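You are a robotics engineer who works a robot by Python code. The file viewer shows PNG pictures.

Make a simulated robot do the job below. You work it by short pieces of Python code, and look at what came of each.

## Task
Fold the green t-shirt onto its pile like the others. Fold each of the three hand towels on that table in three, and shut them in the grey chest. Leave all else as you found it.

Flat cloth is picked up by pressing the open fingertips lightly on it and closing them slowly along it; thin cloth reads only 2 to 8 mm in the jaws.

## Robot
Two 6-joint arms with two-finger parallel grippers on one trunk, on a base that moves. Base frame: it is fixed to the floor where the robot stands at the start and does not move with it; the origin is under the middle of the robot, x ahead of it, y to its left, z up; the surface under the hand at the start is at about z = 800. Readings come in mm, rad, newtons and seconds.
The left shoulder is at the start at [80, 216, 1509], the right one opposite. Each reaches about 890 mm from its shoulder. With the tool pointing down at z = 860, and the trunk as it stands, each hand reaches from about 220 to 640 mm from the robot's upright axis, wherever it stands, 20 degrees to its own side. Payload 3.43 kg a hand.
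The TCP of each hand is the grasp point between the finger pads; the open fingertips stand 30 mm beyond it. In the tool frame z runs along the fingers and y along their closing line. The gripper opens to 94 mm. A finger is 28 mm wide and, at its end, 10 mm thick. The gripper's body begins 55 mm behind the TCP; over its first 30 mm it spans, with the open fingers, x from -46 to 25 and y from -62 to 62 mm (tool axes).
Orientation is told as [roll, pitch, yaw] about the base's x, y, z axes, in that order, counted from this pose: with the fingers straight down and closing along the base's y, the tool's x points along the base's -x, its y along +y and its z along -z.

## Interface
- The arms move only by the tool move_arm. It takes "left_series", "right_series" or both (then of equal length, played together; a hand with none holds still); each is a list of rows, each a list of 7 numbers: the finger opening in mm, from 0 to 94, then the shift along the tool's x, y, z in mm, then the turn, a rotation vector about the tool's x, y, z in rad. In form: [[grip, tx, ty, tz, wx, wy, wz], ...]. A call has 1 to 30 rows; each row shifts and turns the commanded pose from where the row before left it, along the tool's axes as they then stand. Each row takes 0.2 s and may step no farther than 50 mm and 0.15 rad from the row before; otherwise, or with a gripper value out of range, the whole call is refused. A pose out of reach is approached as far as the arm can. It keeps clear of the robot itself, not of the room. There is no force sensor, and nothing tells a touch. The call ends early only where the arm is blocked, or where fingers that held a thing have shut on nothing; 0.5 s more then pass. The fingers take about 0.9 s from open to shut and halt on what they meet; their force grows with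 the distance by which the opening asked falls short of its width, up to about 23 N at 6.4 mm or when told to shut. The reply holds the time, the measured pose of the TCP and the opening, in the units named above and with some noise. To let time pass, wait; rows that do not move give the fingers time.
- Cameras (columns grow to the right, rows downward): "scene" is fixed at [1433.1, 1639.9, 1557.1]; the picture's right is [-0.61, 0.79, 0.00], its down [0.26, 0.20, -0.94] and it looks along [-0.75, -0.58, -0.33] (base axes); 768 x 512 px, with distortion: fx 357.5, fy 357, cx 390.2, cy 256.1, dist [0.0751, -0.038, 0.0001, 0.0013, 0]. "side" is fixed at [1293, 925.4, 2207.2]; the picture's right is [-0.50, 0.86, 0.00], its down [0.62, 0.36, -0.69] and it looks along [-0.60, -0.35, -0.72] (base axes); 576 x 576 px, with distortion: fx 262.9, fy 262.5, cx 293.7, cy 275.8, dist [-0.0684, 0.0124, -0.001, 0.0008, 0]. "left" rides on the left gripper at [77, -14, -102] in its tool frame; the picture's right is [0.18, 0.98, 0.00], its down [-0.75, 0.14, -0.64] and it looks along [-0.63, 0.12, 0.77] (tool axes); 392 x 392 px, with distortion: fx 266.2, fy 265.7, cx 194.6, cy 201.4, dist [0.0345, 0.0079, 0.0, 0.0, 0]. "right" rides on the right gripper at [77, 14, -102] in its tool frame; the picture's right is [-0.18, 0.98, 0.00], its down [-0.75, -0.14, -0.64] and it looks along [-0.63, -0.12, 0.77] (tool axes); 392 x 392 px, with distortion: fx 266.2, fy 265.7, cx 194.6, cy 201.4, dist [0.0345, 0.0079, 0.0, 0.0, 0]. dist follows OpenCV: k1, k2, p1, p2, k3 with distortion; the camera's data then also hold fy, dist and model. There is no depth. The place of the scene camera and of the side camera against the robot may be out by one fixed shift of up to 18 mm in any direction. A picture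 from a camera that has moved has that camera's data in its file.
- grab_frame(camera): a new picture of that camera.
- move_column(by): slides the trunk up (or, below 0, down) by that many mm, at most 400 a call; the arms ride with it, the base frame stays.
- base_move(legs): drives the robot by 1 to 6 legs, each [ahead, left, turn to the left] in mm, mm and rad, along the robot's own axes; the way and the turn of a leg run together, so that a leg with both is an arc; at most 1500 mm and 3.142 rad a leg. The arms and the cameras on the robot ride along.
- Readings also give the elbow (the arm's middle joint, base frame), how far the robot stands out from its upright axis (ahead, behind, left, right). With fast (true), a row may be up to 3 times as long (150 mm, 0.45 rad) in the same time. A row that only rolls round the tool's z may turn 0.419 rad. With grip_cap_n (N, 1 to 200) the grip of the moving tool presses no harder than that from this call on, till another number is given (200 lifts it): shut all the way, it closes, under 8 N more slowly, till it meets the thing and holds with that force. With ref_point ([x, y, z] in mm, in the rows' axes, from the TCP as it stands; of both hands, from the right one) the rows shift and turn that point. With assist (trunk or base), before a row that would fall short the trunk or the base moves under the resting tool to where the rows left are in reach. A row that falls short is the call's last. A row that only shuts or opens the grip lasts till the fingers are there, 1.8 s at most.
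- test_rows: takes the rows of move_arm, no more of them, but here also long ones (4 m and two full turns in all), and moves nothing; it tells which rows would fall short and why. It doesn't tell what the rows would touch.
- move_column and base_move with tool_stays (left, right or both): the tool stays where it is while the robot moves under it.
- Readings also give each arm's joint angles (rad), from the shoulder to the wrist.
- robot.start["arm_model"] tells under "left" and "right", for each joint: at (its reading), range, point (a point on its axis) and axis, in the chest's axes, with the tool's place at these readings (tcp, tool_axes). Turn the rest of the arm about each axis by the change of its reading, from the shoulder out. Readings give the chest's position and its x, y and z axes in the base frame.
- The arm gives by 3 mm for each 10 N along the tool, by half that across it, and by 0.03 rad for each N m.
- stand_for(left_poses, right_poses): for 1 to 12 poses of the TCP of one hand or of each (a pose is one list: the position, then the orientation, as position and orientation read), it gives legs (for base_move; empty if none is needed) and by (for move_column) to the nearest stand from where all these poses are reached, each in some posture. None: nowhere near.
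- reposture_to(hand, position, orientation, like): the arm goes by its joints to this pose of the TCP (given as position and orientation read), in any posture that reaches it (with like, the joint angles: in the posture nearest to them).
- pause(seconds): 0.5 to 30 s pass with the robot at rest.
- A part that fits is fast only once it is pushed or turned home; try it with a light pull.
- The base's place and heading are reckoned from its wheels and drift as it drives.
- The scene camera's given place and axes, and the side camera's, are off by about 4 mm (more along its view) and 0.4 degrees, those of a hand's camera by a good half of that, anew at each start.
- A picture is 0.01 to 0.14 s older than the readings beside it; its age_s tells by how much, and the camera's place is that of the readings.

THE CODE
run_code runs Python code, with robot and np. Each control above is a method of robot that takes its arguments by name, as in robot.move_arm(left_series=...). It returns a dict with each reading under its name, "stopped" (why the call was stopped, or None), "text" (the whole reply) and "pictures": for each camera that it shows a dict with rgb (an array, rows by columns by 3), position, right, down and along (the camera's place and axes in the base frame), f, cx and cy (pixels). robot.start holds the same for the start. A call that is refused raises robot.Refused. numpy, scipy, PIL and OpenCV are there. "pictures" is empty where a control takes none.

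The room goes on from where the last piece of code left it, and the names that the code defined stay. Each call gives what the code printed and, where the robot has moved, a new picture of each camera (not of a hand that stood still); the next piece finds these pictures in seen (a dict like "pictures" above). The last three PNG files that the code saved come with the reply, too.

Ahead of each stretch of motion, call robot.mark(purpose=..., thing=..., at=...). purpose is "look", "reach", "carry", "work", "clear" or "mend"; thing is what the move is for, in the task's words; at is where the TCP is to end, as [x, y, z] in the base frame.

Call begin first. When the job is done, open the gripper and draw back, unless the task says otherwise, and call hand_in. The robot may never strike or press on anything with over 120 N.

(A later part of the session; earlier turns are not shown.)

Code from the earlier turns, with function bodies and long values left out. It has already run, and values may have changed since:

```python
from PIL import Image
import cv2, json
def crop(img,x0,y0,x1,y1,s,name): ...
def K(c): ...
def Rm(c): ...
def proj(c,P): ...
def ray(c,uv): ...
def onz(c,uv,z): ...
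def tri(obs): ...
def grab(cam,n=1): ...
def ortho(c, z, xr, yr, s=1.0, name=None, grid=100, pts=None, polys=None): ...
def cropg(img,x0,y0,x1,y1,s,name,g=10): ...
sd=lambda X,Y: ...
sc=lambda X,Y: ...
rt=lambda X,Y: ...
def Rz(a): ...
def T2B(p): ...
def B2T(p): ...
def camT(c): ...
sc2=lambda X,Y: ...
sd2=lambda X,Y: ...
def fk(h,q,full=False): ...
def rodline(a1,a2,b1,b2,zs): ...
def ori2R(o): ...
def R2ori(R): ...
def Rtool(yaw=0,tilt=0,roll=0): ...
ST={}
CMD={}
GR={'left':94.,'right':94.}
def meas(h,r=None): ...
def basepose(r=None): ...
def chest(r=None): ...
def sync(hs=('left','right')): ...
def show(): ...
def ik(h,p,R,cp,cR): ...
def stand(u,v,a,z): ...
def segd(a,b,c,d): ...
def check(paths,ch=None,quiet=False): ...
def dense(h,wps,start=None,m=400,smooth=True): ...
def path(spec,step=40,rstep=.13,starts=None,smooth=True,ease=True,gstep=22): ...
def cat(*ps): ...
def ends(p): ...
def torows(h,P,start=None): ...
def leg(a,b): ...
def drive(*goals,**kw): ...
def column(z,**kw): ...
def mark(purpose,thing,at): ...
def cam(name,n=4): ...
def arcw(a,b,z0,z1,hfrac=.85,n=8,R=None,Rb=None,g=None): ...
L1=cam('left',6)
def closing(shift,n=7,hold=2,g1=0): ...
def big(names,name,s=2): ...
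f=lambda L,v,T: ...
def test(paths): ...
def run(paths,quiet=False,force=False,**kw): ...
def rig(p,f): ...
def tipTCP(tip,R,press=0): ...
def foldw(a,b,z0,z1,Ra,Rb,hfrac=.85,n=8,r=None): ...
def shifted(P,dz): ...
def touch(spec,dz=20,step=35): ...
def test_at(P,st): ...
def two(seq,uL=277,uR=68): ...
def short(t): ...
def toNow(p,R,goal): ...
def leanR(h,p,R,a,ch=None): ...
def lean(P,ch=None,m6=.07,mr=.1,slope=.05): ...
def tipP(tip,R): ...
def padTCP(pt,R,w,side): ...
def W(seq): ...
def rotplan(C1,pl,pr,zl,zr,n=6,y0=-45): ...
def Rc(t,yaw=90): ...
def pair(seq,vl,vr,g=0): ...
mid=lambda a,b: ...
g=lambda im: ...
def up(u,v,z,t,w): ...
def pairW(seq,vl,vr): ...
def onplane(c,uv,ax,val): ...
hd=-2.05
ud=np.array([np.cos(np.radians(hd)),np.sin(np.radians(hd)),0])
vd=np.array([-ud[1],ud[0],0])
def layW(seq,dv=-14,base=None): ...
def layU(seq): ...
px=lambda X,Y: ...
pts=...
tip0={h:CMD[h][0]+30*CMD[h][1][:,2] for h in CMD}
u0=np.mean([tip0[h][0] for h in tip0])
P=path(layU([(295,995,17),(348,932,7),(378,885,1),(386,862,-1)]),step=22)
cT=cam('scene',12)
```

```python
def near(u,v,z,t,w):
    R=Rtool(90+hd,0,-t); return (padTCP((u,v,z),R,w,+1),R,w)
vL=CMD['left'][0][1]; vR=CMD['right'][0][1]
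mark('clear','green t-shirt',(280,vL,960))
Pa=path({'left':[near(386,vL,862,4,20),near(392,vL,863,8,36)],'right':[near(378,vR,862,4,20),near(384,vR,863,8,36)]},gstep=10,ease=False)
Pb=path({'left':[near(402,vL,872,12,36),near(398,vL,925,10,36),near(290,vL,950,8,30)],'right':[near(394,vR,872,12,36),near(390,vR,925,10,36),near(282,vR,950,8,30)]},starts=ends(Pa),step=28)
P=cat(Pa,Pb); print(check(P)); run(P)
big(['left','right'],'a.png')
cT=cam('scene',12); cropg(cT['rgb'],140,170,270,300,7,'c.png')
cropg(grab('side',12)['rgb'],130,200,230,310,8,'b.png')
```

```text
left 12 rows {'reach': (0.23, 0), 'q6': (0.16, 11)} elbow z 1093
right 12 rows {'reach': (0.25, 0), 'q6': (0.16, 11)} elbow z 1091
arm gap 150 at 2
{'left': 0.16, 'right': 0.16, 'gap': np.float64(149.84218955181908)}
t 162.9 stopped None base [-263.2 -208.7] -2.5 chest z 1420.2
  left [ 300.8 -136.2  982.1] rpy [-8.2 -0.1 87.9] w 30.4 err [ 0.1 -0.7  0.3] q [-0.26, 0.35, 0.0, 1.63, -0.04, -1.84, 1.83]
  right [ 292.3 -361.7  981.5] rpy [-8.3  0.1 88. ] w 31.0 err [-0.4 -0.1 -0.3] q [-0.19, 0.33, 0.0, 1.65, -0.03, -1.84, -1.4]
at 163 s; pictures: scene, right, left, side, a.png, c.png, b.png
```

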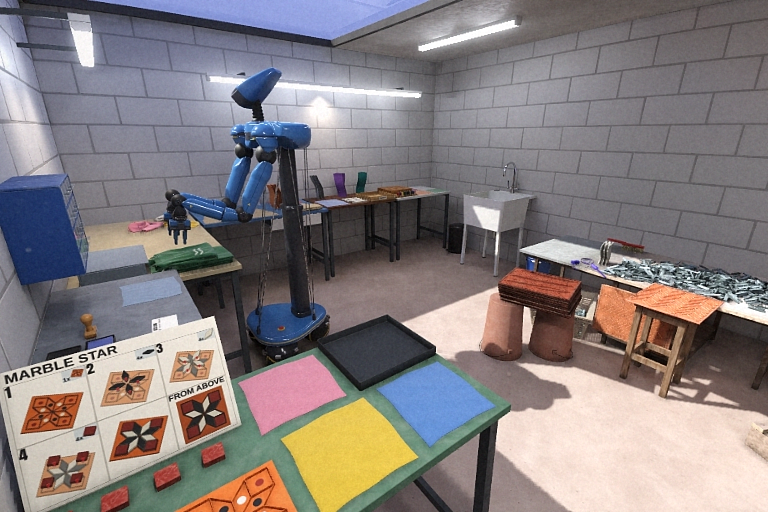

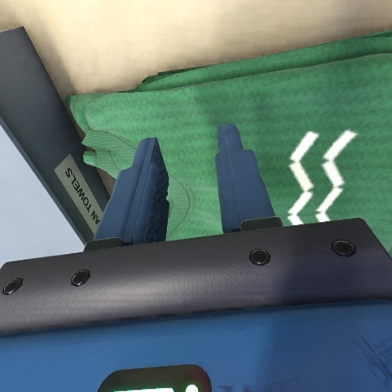

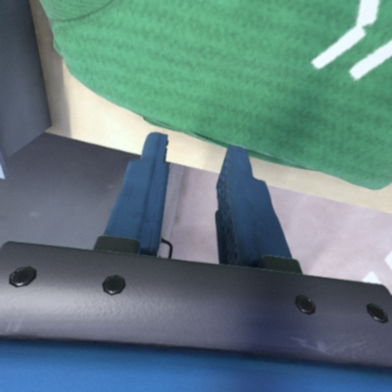

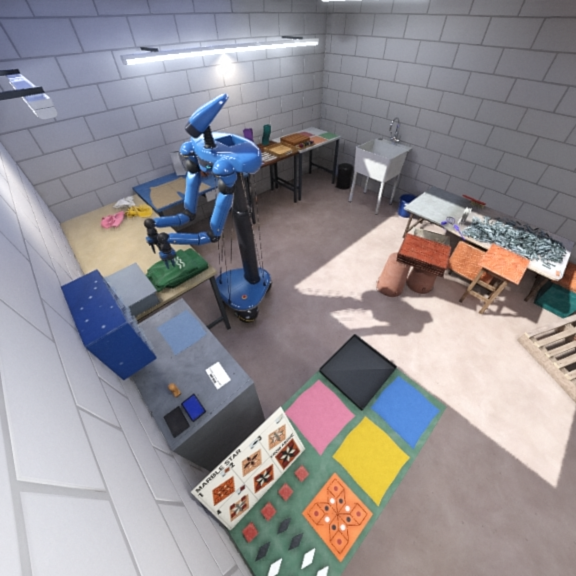

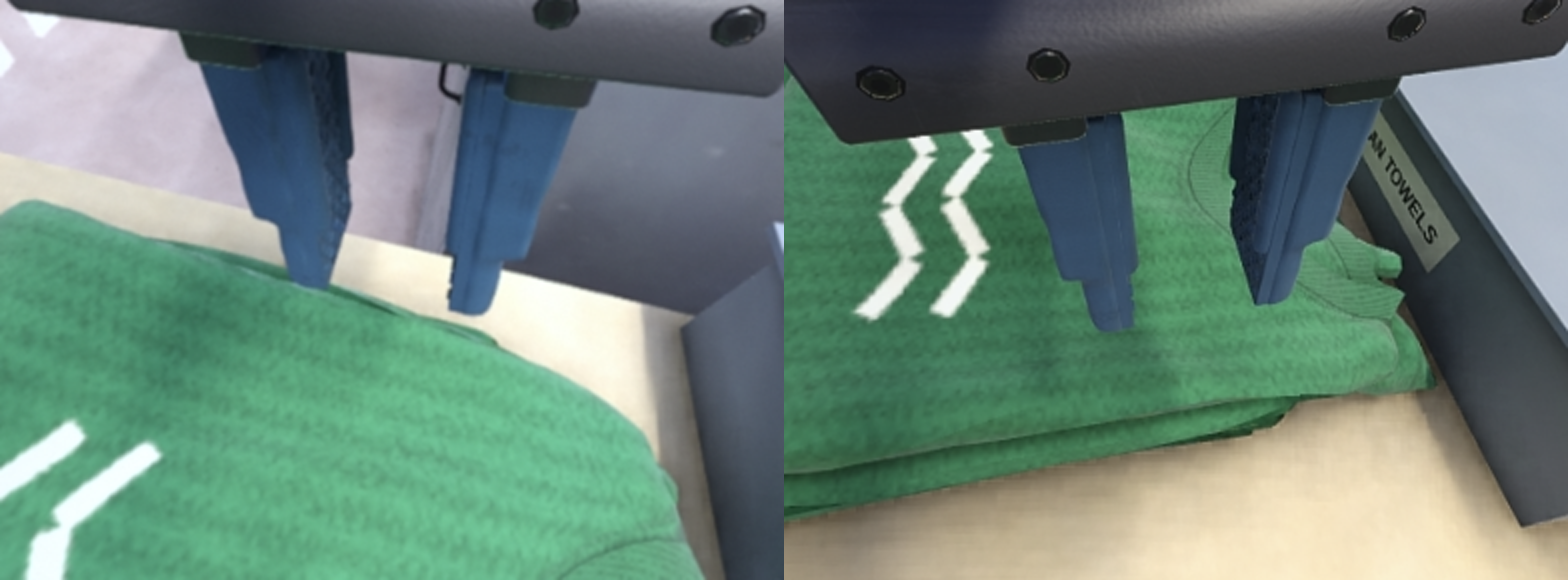

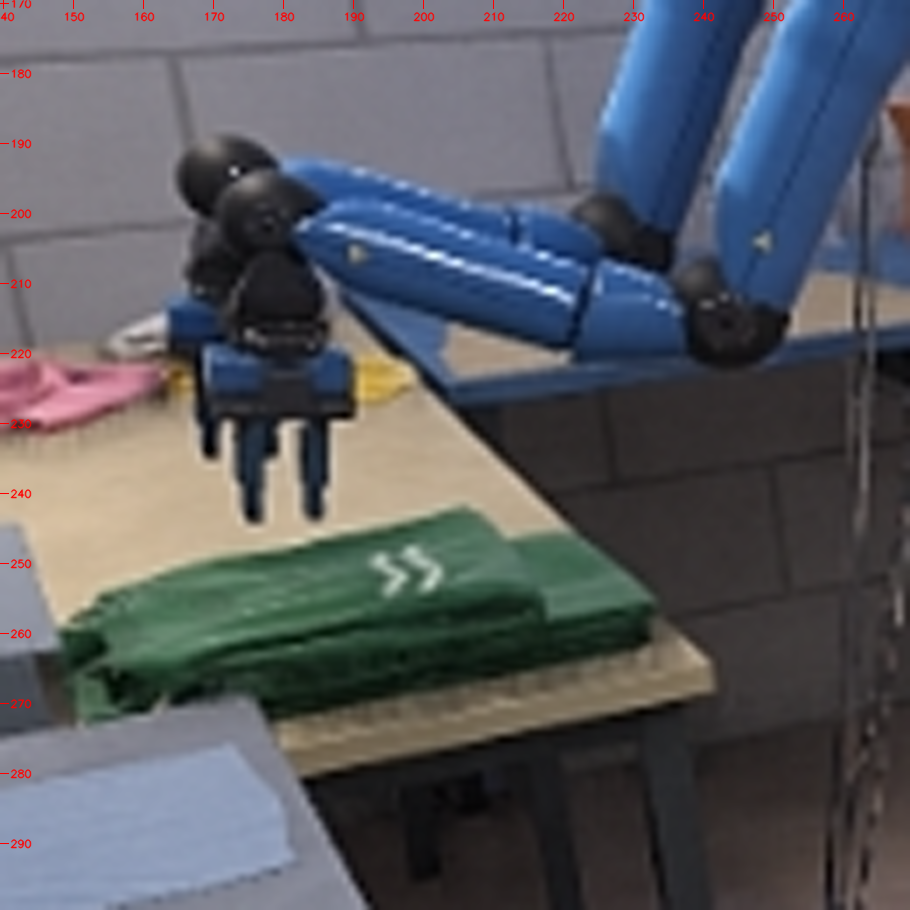

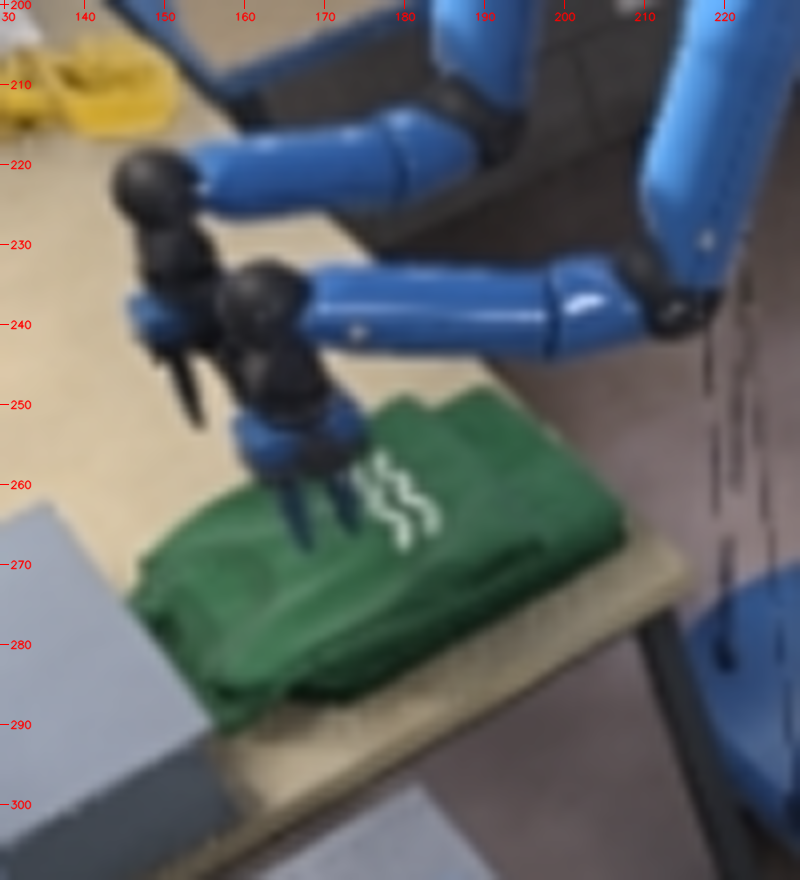

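```python
import inspect
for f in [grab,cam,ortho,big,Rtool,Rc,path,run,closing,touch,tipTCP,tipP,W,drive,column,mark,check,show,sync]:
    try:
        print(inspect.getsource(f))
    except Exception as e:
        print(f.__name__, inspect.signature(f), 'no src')
show()
```

```text
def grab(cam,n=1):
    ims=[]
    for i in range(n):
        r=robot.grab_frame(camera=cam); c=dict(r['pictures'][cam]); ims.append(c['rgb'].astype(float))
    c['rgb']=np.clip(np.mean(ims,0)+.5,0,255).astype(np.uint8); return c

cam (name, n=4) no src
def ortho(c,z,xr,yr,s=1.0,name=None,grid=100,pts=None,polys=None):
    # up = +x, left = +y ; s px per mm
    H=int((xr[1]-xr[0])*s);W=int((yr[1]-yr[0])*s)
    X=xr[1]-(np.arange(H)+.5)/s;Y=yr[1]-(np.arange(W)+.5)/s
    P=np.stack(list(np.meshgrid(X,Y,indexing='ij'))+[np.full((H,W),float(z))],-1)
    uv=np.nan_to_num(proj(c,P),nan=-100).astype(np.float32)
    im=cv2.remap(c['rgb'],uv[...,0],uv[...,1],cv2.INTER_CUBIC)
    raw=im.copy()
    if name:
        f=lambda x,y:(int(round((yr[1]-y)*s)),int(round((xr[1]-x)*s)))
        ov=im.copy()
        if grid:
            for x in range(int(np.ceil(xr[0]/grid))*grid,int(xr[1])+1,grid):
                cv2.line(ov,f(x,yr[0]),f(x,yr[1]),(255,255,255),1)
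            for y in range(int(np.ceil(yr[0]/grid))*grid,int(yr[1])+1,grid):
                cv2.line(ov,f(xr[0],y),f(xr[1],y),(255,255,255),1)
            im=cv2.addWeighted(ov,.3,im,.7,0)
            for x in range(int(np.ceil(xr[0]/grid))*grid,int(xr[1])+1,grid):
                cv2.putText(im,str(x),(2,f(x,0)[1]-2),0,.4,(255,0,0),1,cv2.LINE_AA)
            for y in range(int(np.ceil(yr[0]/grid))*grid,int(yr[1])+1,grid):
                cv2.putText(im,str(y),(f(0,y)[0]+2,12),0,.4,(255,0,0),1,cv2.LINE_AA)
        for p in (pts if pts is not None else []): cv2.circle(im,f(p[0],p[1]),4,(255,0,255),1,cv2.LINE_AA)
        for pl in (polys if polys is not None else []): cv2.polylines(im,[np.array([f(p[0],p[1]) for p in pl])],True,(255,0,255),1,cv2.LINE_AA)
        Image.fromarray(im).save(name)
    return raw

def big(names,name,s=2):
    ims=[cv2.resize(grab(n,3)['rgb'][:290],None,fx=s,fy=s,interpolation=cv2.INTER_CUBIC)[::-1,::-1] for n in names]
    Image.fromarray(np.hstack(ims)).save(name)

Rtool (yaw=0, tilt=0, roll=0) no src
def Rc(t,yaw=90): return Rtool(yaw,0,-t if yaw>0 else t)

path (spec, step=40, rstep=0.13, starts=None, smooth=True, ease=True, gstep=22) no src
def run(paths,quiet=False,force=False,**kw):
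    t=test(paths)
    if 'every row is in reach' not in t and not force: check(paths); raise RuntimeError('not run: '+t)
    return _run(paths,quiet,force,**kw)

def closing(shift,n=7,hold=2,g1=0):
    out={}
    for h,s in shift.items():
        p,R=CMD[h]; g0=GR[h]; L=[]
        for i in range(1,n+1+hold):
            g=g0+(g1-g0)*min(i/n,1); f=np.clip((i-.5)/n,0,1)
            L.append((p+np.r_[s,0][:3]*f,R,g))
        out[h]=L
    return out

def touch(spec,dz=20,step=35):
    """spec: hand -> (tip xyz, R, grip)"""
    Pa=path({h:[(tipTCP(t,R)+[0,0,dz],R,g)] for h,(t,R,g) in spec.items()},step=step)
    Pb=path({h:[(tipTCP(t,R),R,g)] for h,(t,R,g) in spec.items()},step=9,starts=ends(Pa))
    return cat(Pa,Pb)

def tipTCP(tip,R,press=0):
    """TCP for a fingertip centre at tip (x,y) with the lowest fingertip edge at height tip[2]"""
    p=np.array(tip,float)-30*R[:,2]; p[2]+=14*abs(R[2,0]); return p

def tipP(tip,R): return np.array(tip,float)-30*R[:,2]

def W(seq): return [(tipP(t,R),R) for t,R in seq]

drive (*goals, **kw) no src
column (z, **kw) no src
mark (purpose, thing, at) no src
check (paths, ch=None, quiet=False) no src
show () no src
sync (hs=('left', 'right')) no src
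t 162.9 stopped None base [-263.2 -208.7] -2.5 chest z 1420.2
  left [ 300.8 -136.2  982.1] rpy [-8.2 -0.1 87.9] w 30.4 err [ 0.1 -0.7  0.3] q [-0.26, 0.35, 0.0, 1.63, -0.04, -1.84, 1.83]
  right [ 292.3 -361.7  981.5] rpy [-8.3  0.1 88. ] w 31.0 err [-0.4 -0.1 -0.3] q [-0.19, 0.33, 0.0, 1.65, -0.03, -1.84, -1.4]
at 163 s; pictures: none, as the robot has not moved
```

```python
cs=cam('side',6); cc=cam('scene',6)
ortho(cs,845,(-100,800),(-700,150),1.0,'a.png',50)
big(['left','right'],'b.png')
Image.fromarray(cv2.resize(cc['rgb'],None,fx=1.6,fy=1.6,interpolation=cv2.INTER_CUBIC)).save('c.png')
```

```text
at 163 s; pictures: a.png, b.png, c.png
```

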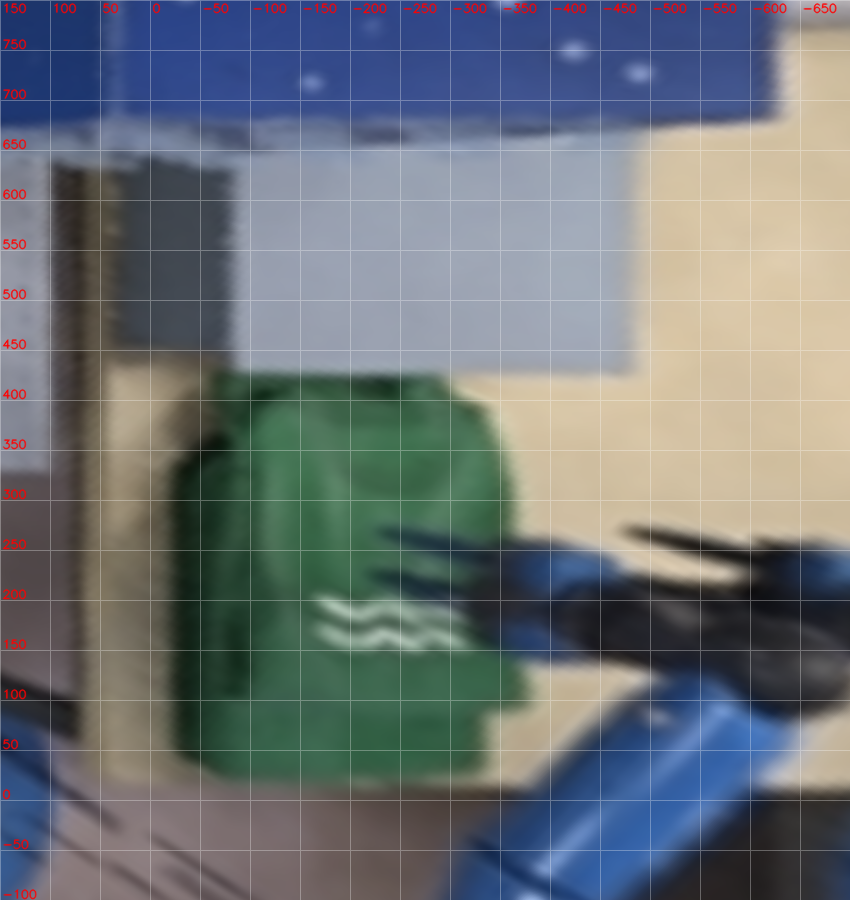

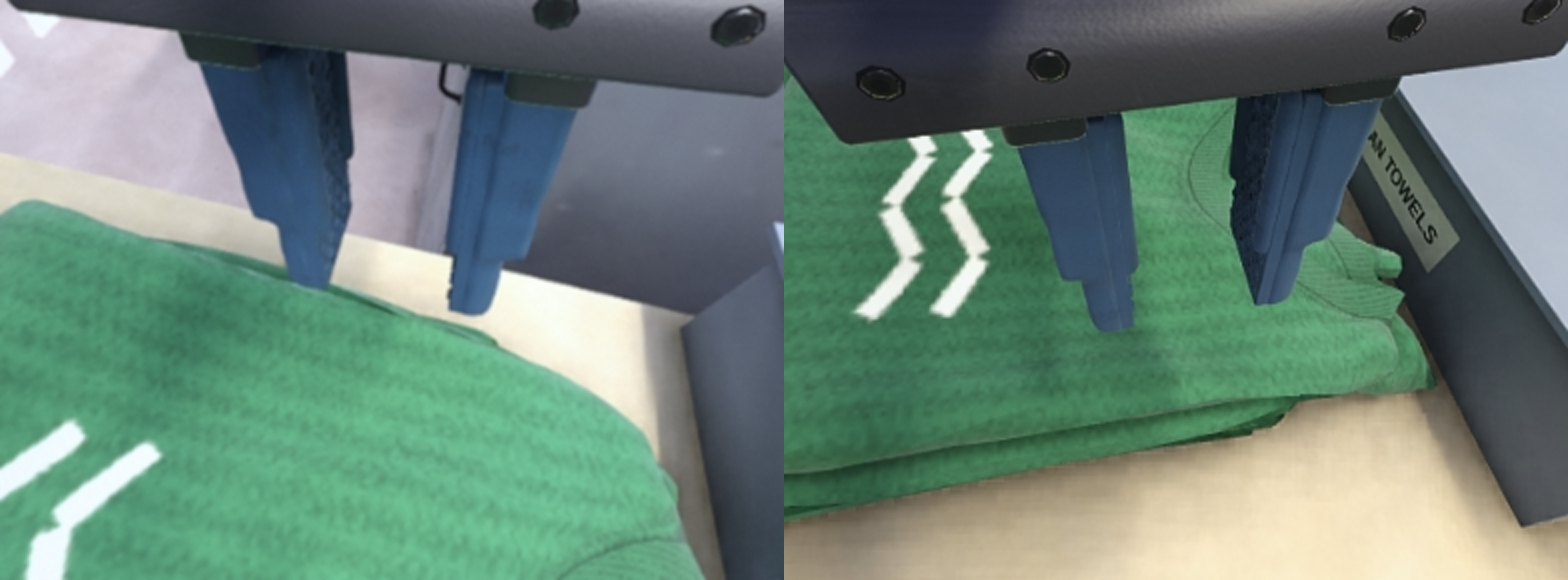

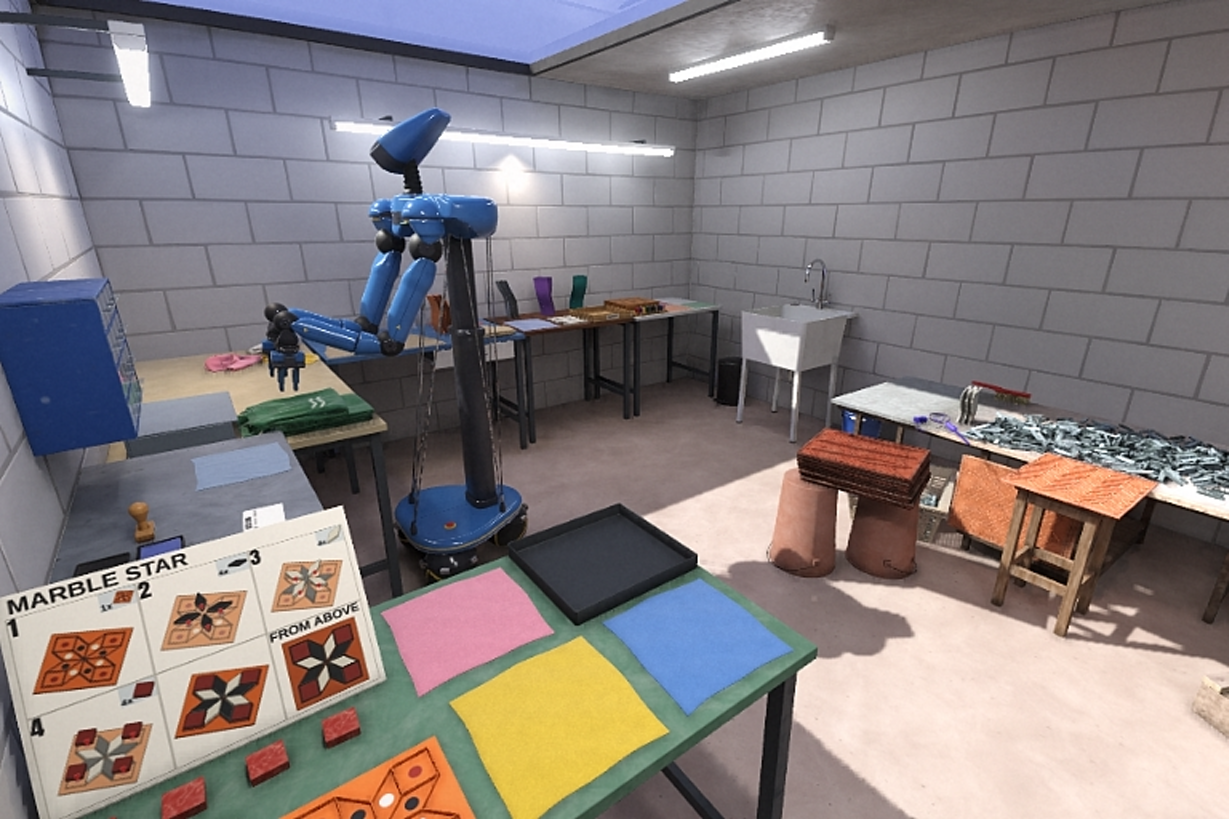

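```python
cc=cam('scene',16)
cropg(cc['rgb'],135,225,255,285,11,'a.png')
# side profile: rectify on plane v=-75
def vrect(c,v,ur,zr,s,name,grid=50):
    U=ur[0]+(np.arange(int((ur[1]-ur[0])*s))+.5)/s; Z=zr[1]-(np.arange(int((zr[1]-zr[0])*s))+.5)/s
    UU,ZZ=np.meshgrid(U,Z); P=np.stack([UU,np.full_like(UU,v),ZZ],-1)
    uv=np.nan_to_num(proj(c,P),nan=-100).astype(np.float32)
    im=cv2.remap(c['rgb'],uv[...,0],uv[...,1],cv2.INTER_CUBIC); ov=im.copy()
    for u in range(int(np.ceil(ur[0]/grid))*grid,int(ur[1]),grid):
        x=int((u-ur[0])*s); cv2.line(ov,(x,0),(x,im.shape[0]),(255,255,255),1)
    for z in range(int(np.ceil(zr[0]/grid))*grid,int(zr[1]),grid):
        y=int((zr[1]-z)*s); cv2.line(ov,(0,y),(im.shape[1],y),(255,255,255),1)
    im=cv2.addWeighted(ov,.3,im,.7,0)
    for u in range(int(np.ceil(ur[0]/grid))*grid,int(ur[1]),grid): cv2.putText(im,str(u),(int((u-ur[0])*s)+2,12),0,.4,(255,0,0),1,cv2.LINE_AA)
    for z in range(int(np.ceil(zr[0]/grid))*grid,int(zr[1]),grid): cv2.putText(im,str(z),(2,int((zr[1]-z)*s)-2),0,.4,(255,0,0),1,cv2.LINE_AA)
    Image.fromarray(im).save(name)
vrect(cc,-75,(-50,550),(760,960),2.2,'b.png')
R=cam('right',4); L=cam('left',4)
ortho(R,840,(50,520),(-480,-50),2,'c.png',50)
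```

```text
at 163 s; pictures: a.png, b.png, c.png
```

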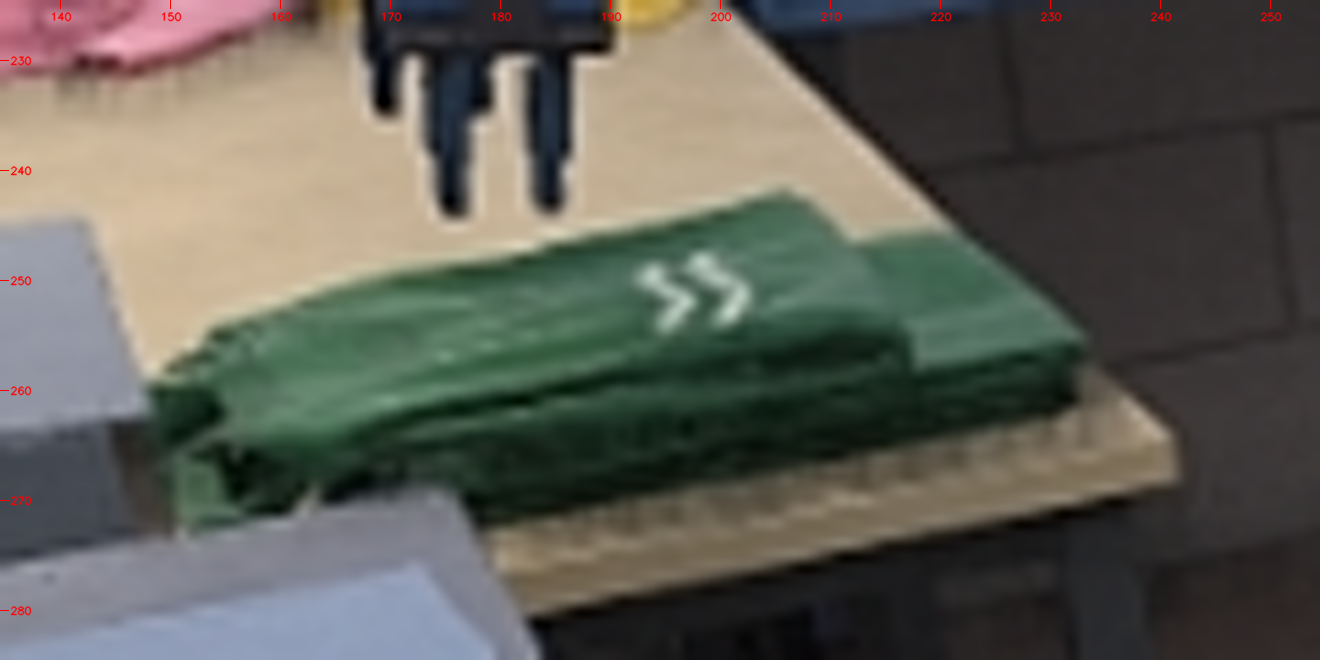

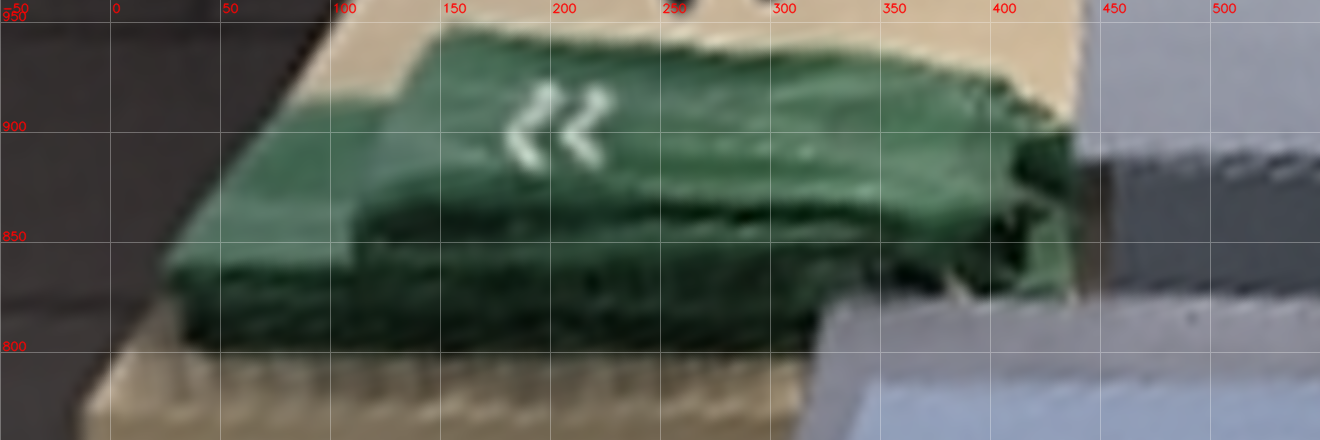

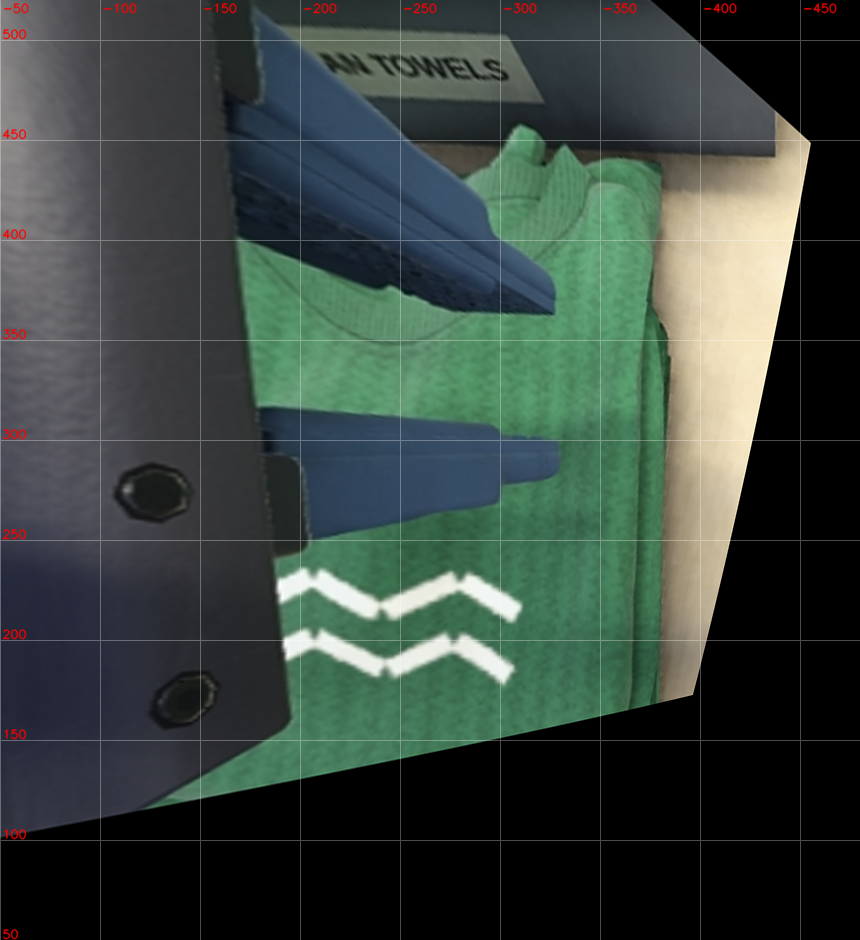

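```python
Rp=Rtool(90+hd,0,0)
spec={'left':((180,-140,850),Rp,34),'right':((173,-338,850),Rp,34)}
P=touch(spec,dz=30,step=35)
print(short(test(P)), check(P,quiet=True), len(P['left']))
# test of the slide's end
Pe={h:[(tipTCP(np.array(t)+[-85,3,-4],R),R,g)] for h,(t,R,g) in spec.items()}
print(short(test(cat(P,Pe))), check(cat(P,Pe),quiet=True))
```

```text
ok {'left': 0.14, 'right': 0.14, 'gap': np.float64(121.92096150837354)} 11
ok {'left': 0.14, 'right': 0.14, 'gap': np.float64(121.9207452786849)}
at 163 s; pictures: scene, side
```

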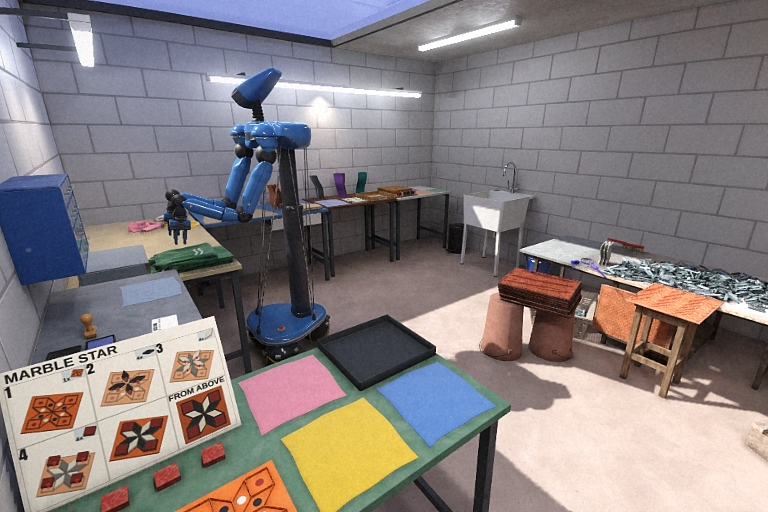

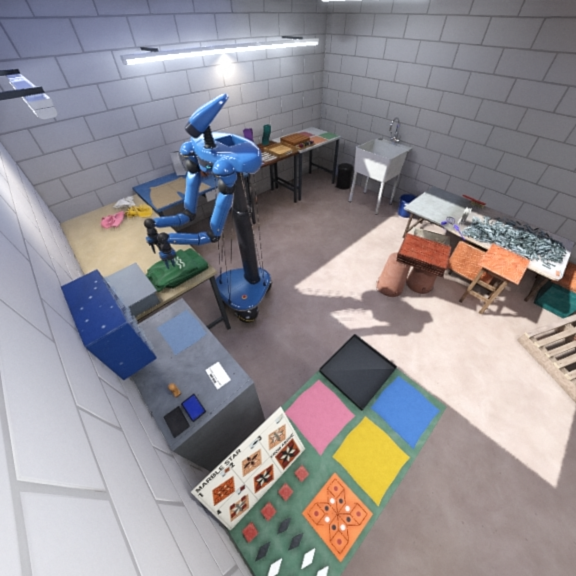

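```python
mark('reach','green t-shirt',P['right'][-1][0])
run(P)
big(['left','right'],'a.png')
```

```text
t 165.4 stopped None base [-263.1 -208.8] -2.5 chest z 1420.3
  left [ 180.4 -140.7  881.3] rpy [ 0.  -0.2 87.9] w 33.0 err [ 0.4 -0.7  1.3] q [-0.35, 0.07, 0.0, 1.69, -0.0, -1.77, 1.93]
  right [ 173.4 -337.9  881.1] rpy [ 0.1  0.  87.9] w 34.0 err [0.4 0.1 1.1] q [-0.28, 0.06, 0.0, 1.71, 0.0, -1.77, -1.3]
at 165 s; pictures: scene, right, left, side, a.png
```

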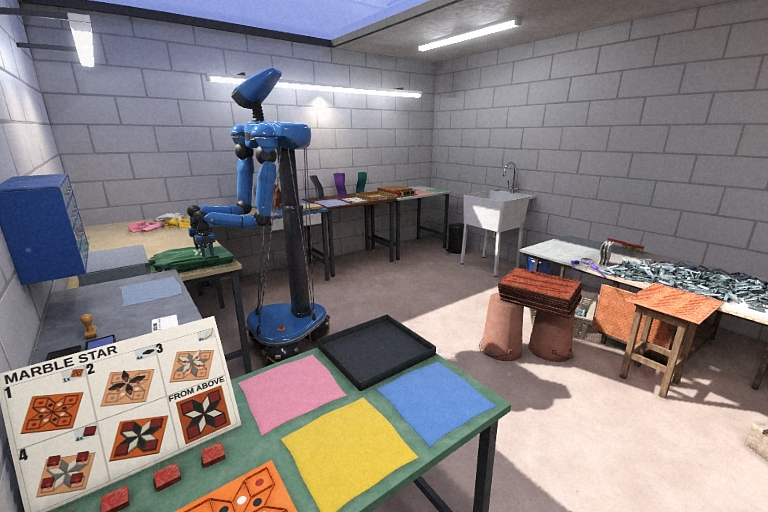

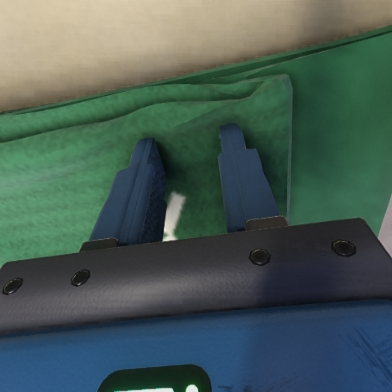

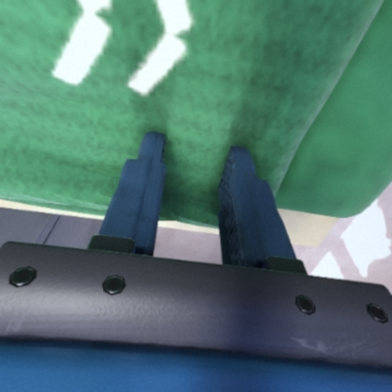

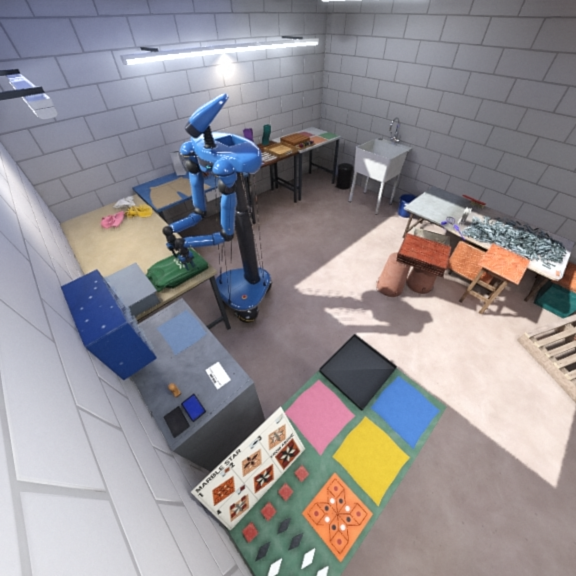

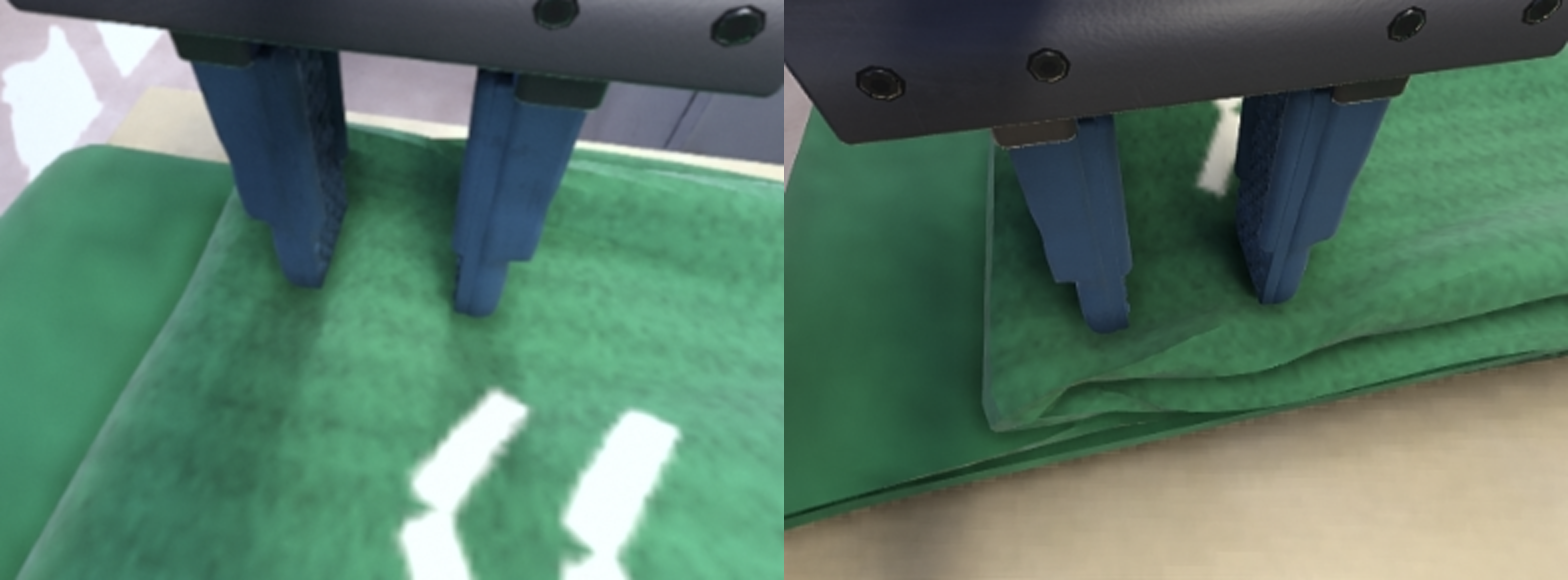

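```python
L0,R0=cam('left',3),cam('right',3)
print(ud,vd)
d=np.r_[-np.array(ud)[:2]*30,-0.3]
P=path({h:[(CMD[h][0]+d,CMD[h][1],GR[h])] for h in('left','right')},step=12)
mark('work','green t-shirt',P['right'][-1][0]+np.r_[-np.array(ud)[:2]*52,0])
run(P)
L1,R1_=cam('left',3),cam('right',3)
A=[ortho(c,838,(0,320),(-420,-60),2,'t.png',50) for c in (R0,R1_,L0,L1)]
ims=[]
for c in (R0,R1_,L0,L1):
    ortho(c,838,(0,320),(-420,-60),2,'t.png',50); ims.append(np.array(Image.open('t.png')))
Image.fromarray(np.hstack(ims[:2])).save('a.png');Image.fromarray(np.hstack(ims[2:])).save('b.png')
big(['left','right'],'c.png')
```

```text
[ 1. -0.  0.] [0. 1. 0.]
Traceback (most recent call last):
  File "code76", line 6, in <module>
    run(P)
    ~~~^^^
  File "code24", line 11, in run
    return _run(paths,quiet,force,**kw)
  File "code15", line 3, in run
    c=check(paths,quiet=True)
AttributeError: 'dict' object has no attribute 'T'
at 165 s; pictures: scene, side
```

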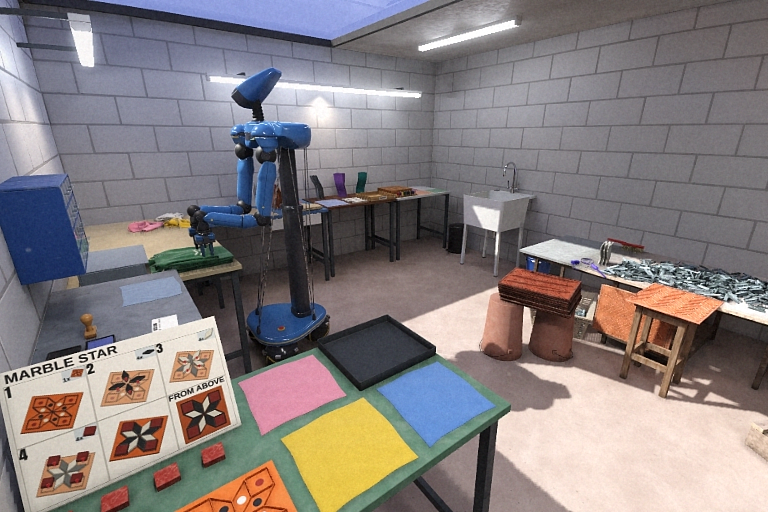

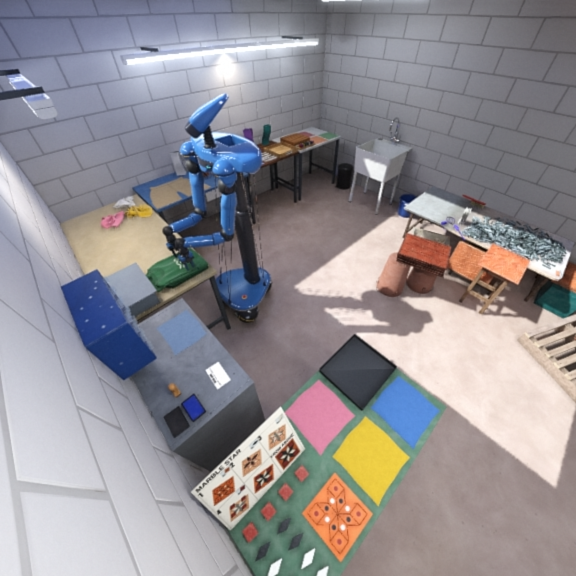

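```python
import types, dis
def names(code):
    s=set()
    for ins in dis.get_instructions(code):
        if ins.opname=='LOAD_GLOBAL': s.add(ins.argval)
    for k in code.co_consts:
        if isinstance(k,types.CodeType): s|=names(k)
    return s
import builtins
used={}
for n,f in list(globals().items()):
    if isinstance(f,types.FunctionType) and f.__code__.co_filename.startswith('code'):
        for k in names(f.__code__):
            if not hasattr(builtins,k): used.setdefault(k,[]).append(n)
for k,v in used.items():
    g=globals().get(k)
    if not isinstance(g,(types.FunctionType,types.ModuleType,type)): print(k,type(g).__name__,v)
print(sorted(k for k in used if isinstance(globals().get(k),(types.FunctionType,type,types.ModuleType))))
```

```text
robot Robot ['grab', 'test', '_run']
TO ndarray ['T2B', 'B2T']
TH float64 ['T2B', 'B2T', 'camT']
AM dict ['fk']
scene0 dict ['rodline']
side0 dict ['rodline']
GR dict ['closing', '_run']
CMD dict ['closing', '_run']
ST dict ['_run']
H0 ndarray ['rig']
H1 ndarray ['rig']
ang float64 ['rig']
C0 ndarray ['rotplan']
rot float ['rotplan']
vd ndarray ['layW']
hd float ['layW', 'near']
ud ndarray ['layW']
tip0 dict ['layW']
u0 float64 ['layU']
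['B2T', 'Image', 'K', 'Rc', 'Rm', 'Ro', 'Rtool', 'Rz', 'Slerp', '_run', 'basepose', 'cat', 'check', 'chest', 'cv2', 'dis', 'ends', 'grab', 'ik', 'layW', 'leanR', 'names', 'np', 'padTCP', 'path', 'proj', 'ray', 're', 'sc2', 'sd2', 'show', 'sync', 'test', 'tipP', 'tipTCP', 'torows', 'types']
at 165 s; pictures: none, as the robot has not moved
```

```python
used={}
for n,f in list(globals().items()):
    if isinstance(f,types.FunctionType) and f.__globals__ is globals():
        for k in names(f.__code__):
            if not hasattr(builtins,k): used.setdefault(k,[]).append(n)
for k,v in used.items():
    g=globals().get(k)
    if not isinstance(g,(types.FunctionType,types.ModuleType,type)): print(k,type(g).__name__,v)
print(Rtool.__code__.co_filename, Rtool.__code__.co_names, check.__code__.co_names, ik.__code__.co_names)
dis.dis(Rtool)
```

```text
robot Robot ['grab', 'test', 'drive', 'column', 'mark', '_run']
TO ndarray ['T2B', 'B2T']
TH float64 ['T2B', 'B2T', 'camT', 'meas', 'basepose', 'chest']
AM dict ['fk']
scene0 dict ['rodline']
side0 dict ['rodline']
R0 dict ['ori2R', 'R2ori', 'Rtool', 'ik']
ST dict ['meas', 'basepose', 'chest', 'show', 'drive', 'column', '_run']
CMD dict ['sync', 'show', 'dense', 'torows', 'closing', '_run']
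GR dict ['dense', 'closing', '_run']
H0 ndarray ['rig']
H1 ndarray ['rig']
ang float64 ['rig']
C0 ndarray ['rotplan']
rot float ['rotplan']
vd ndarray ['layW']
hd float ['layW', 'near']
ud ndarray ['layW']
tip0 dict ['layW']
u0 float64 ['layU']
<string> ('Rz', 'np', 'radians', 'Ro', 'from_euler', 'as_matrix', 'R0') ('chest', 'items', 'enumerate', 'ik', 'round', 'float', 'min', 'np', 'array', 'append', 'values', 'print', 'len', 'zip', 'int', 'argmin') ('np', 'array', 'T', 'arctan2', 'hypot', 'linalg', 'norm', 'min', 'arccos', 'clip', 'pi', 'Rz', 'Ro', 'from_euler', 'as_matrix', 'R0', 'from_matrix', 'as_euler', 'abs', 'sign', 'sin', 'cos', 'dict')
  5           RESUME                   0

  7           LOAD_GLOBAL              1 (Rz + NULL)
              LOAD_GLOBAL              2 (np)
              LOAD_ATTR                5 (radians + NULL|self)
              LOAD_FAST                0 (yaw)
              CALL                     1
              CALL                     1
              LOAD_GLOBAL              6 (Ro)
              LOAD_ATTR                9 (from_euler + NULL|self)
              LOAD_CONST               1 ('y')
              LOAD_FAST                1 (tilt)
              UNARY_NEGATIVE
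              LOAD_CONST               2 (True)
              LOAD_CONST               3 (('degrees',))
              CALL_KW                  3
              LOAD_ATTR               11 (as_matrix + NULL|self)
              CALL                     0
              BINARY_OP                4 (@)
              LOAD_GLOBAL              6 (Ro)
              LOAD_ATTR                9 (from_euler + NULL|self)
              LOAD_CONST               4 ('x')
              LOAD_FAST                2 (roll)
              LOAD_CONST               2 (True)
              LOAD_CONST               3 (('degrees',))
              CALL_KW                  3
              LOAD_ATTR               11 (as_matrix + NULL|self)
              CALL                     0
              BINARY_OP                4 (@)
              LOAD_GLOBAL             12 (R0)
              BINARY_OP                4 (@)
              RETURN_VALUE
at 165 s; pictures: none, as the robot has not moved
```

```python
cL0,cR0_=L0,R0
R0=np.diag([-1.,1,-1])
assert np.allclose(Rtool(90+hd,0,0),Rp)
show(); print(np.round(ud,3))
d=np.r_[-np.array(ud)[:2]*30,-0.3]
P=path({h:[(CMD[h][0]+d,CMD[h][1],GR[h])] for h in('left','right')},step=12)
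mark('work','green t-shirt',P['right'][-1][0]+np.r_[-np.array(ud)[:2]*52,0])
run(P)
cL1,cR1=cam('left',3),cam('right',3)
def orthos(cs,z,ur,vr,s,name,grid=50,**kw):
    ims=[]
    for c in cs:
        ortho(c,z,ur,vr,s,'t.png',grid,**kw); ims.append(np.array(Image.open('t.png')))
    Image.fromarray(np.hstack(ims)).save(name)
orthos([cR0_,cR1],838,(0,320),(-420,-60),2,'a.png')
orthos([cL0,cL1],838,(0,320),(-420,-60),2,'b.png')
big(['left','right'],'c.png')
```

```text
t 165.4 stopped None base [-263.1 -208.8] -2.5 chest z 1420.3
  left [ 180.4 -140.7  881.3] rpy [ 0.  -0.2 87.9] w 33.0 err [ 0.4 -0.7  1.3] q [-0.35, 0.07, 0.0, 1.69, -0.0, -1.77, 1.93]
  right [ 173.4 -337.9  881.1] rpy [ 0.1  0.  87.9] w 34.0 err [0.4 0.1 1.1] q [-0.28, 0.06, 0.0, 1.71, 0.0, -1.77, -1.3]
[ 1. -0.  0.]
t 166.5 stopped None base [-263.1 -208.8] -2.5 chest z 1420.2
  left [ 151.3 -140.2  880.4] rpy [-0.2 -0.1 87.9] w 33.3 err [ 1.3 -1.3  0.7] q [-0.38, -0.01, 0.0, 1.78, -0.0, -1.77, 1.96]
  right [ 144.3 -337.1  880.7] rpy [-0.1  0.  87.9] w 34.0 err [ 1.3 -0.2  1. ] q [-0.31, -0.02, 0.0, 1.8, -0.0, -1.78, -1.27]
at 167 s; pictures: scene, right, left, side, t.png, b.png, c.png
```

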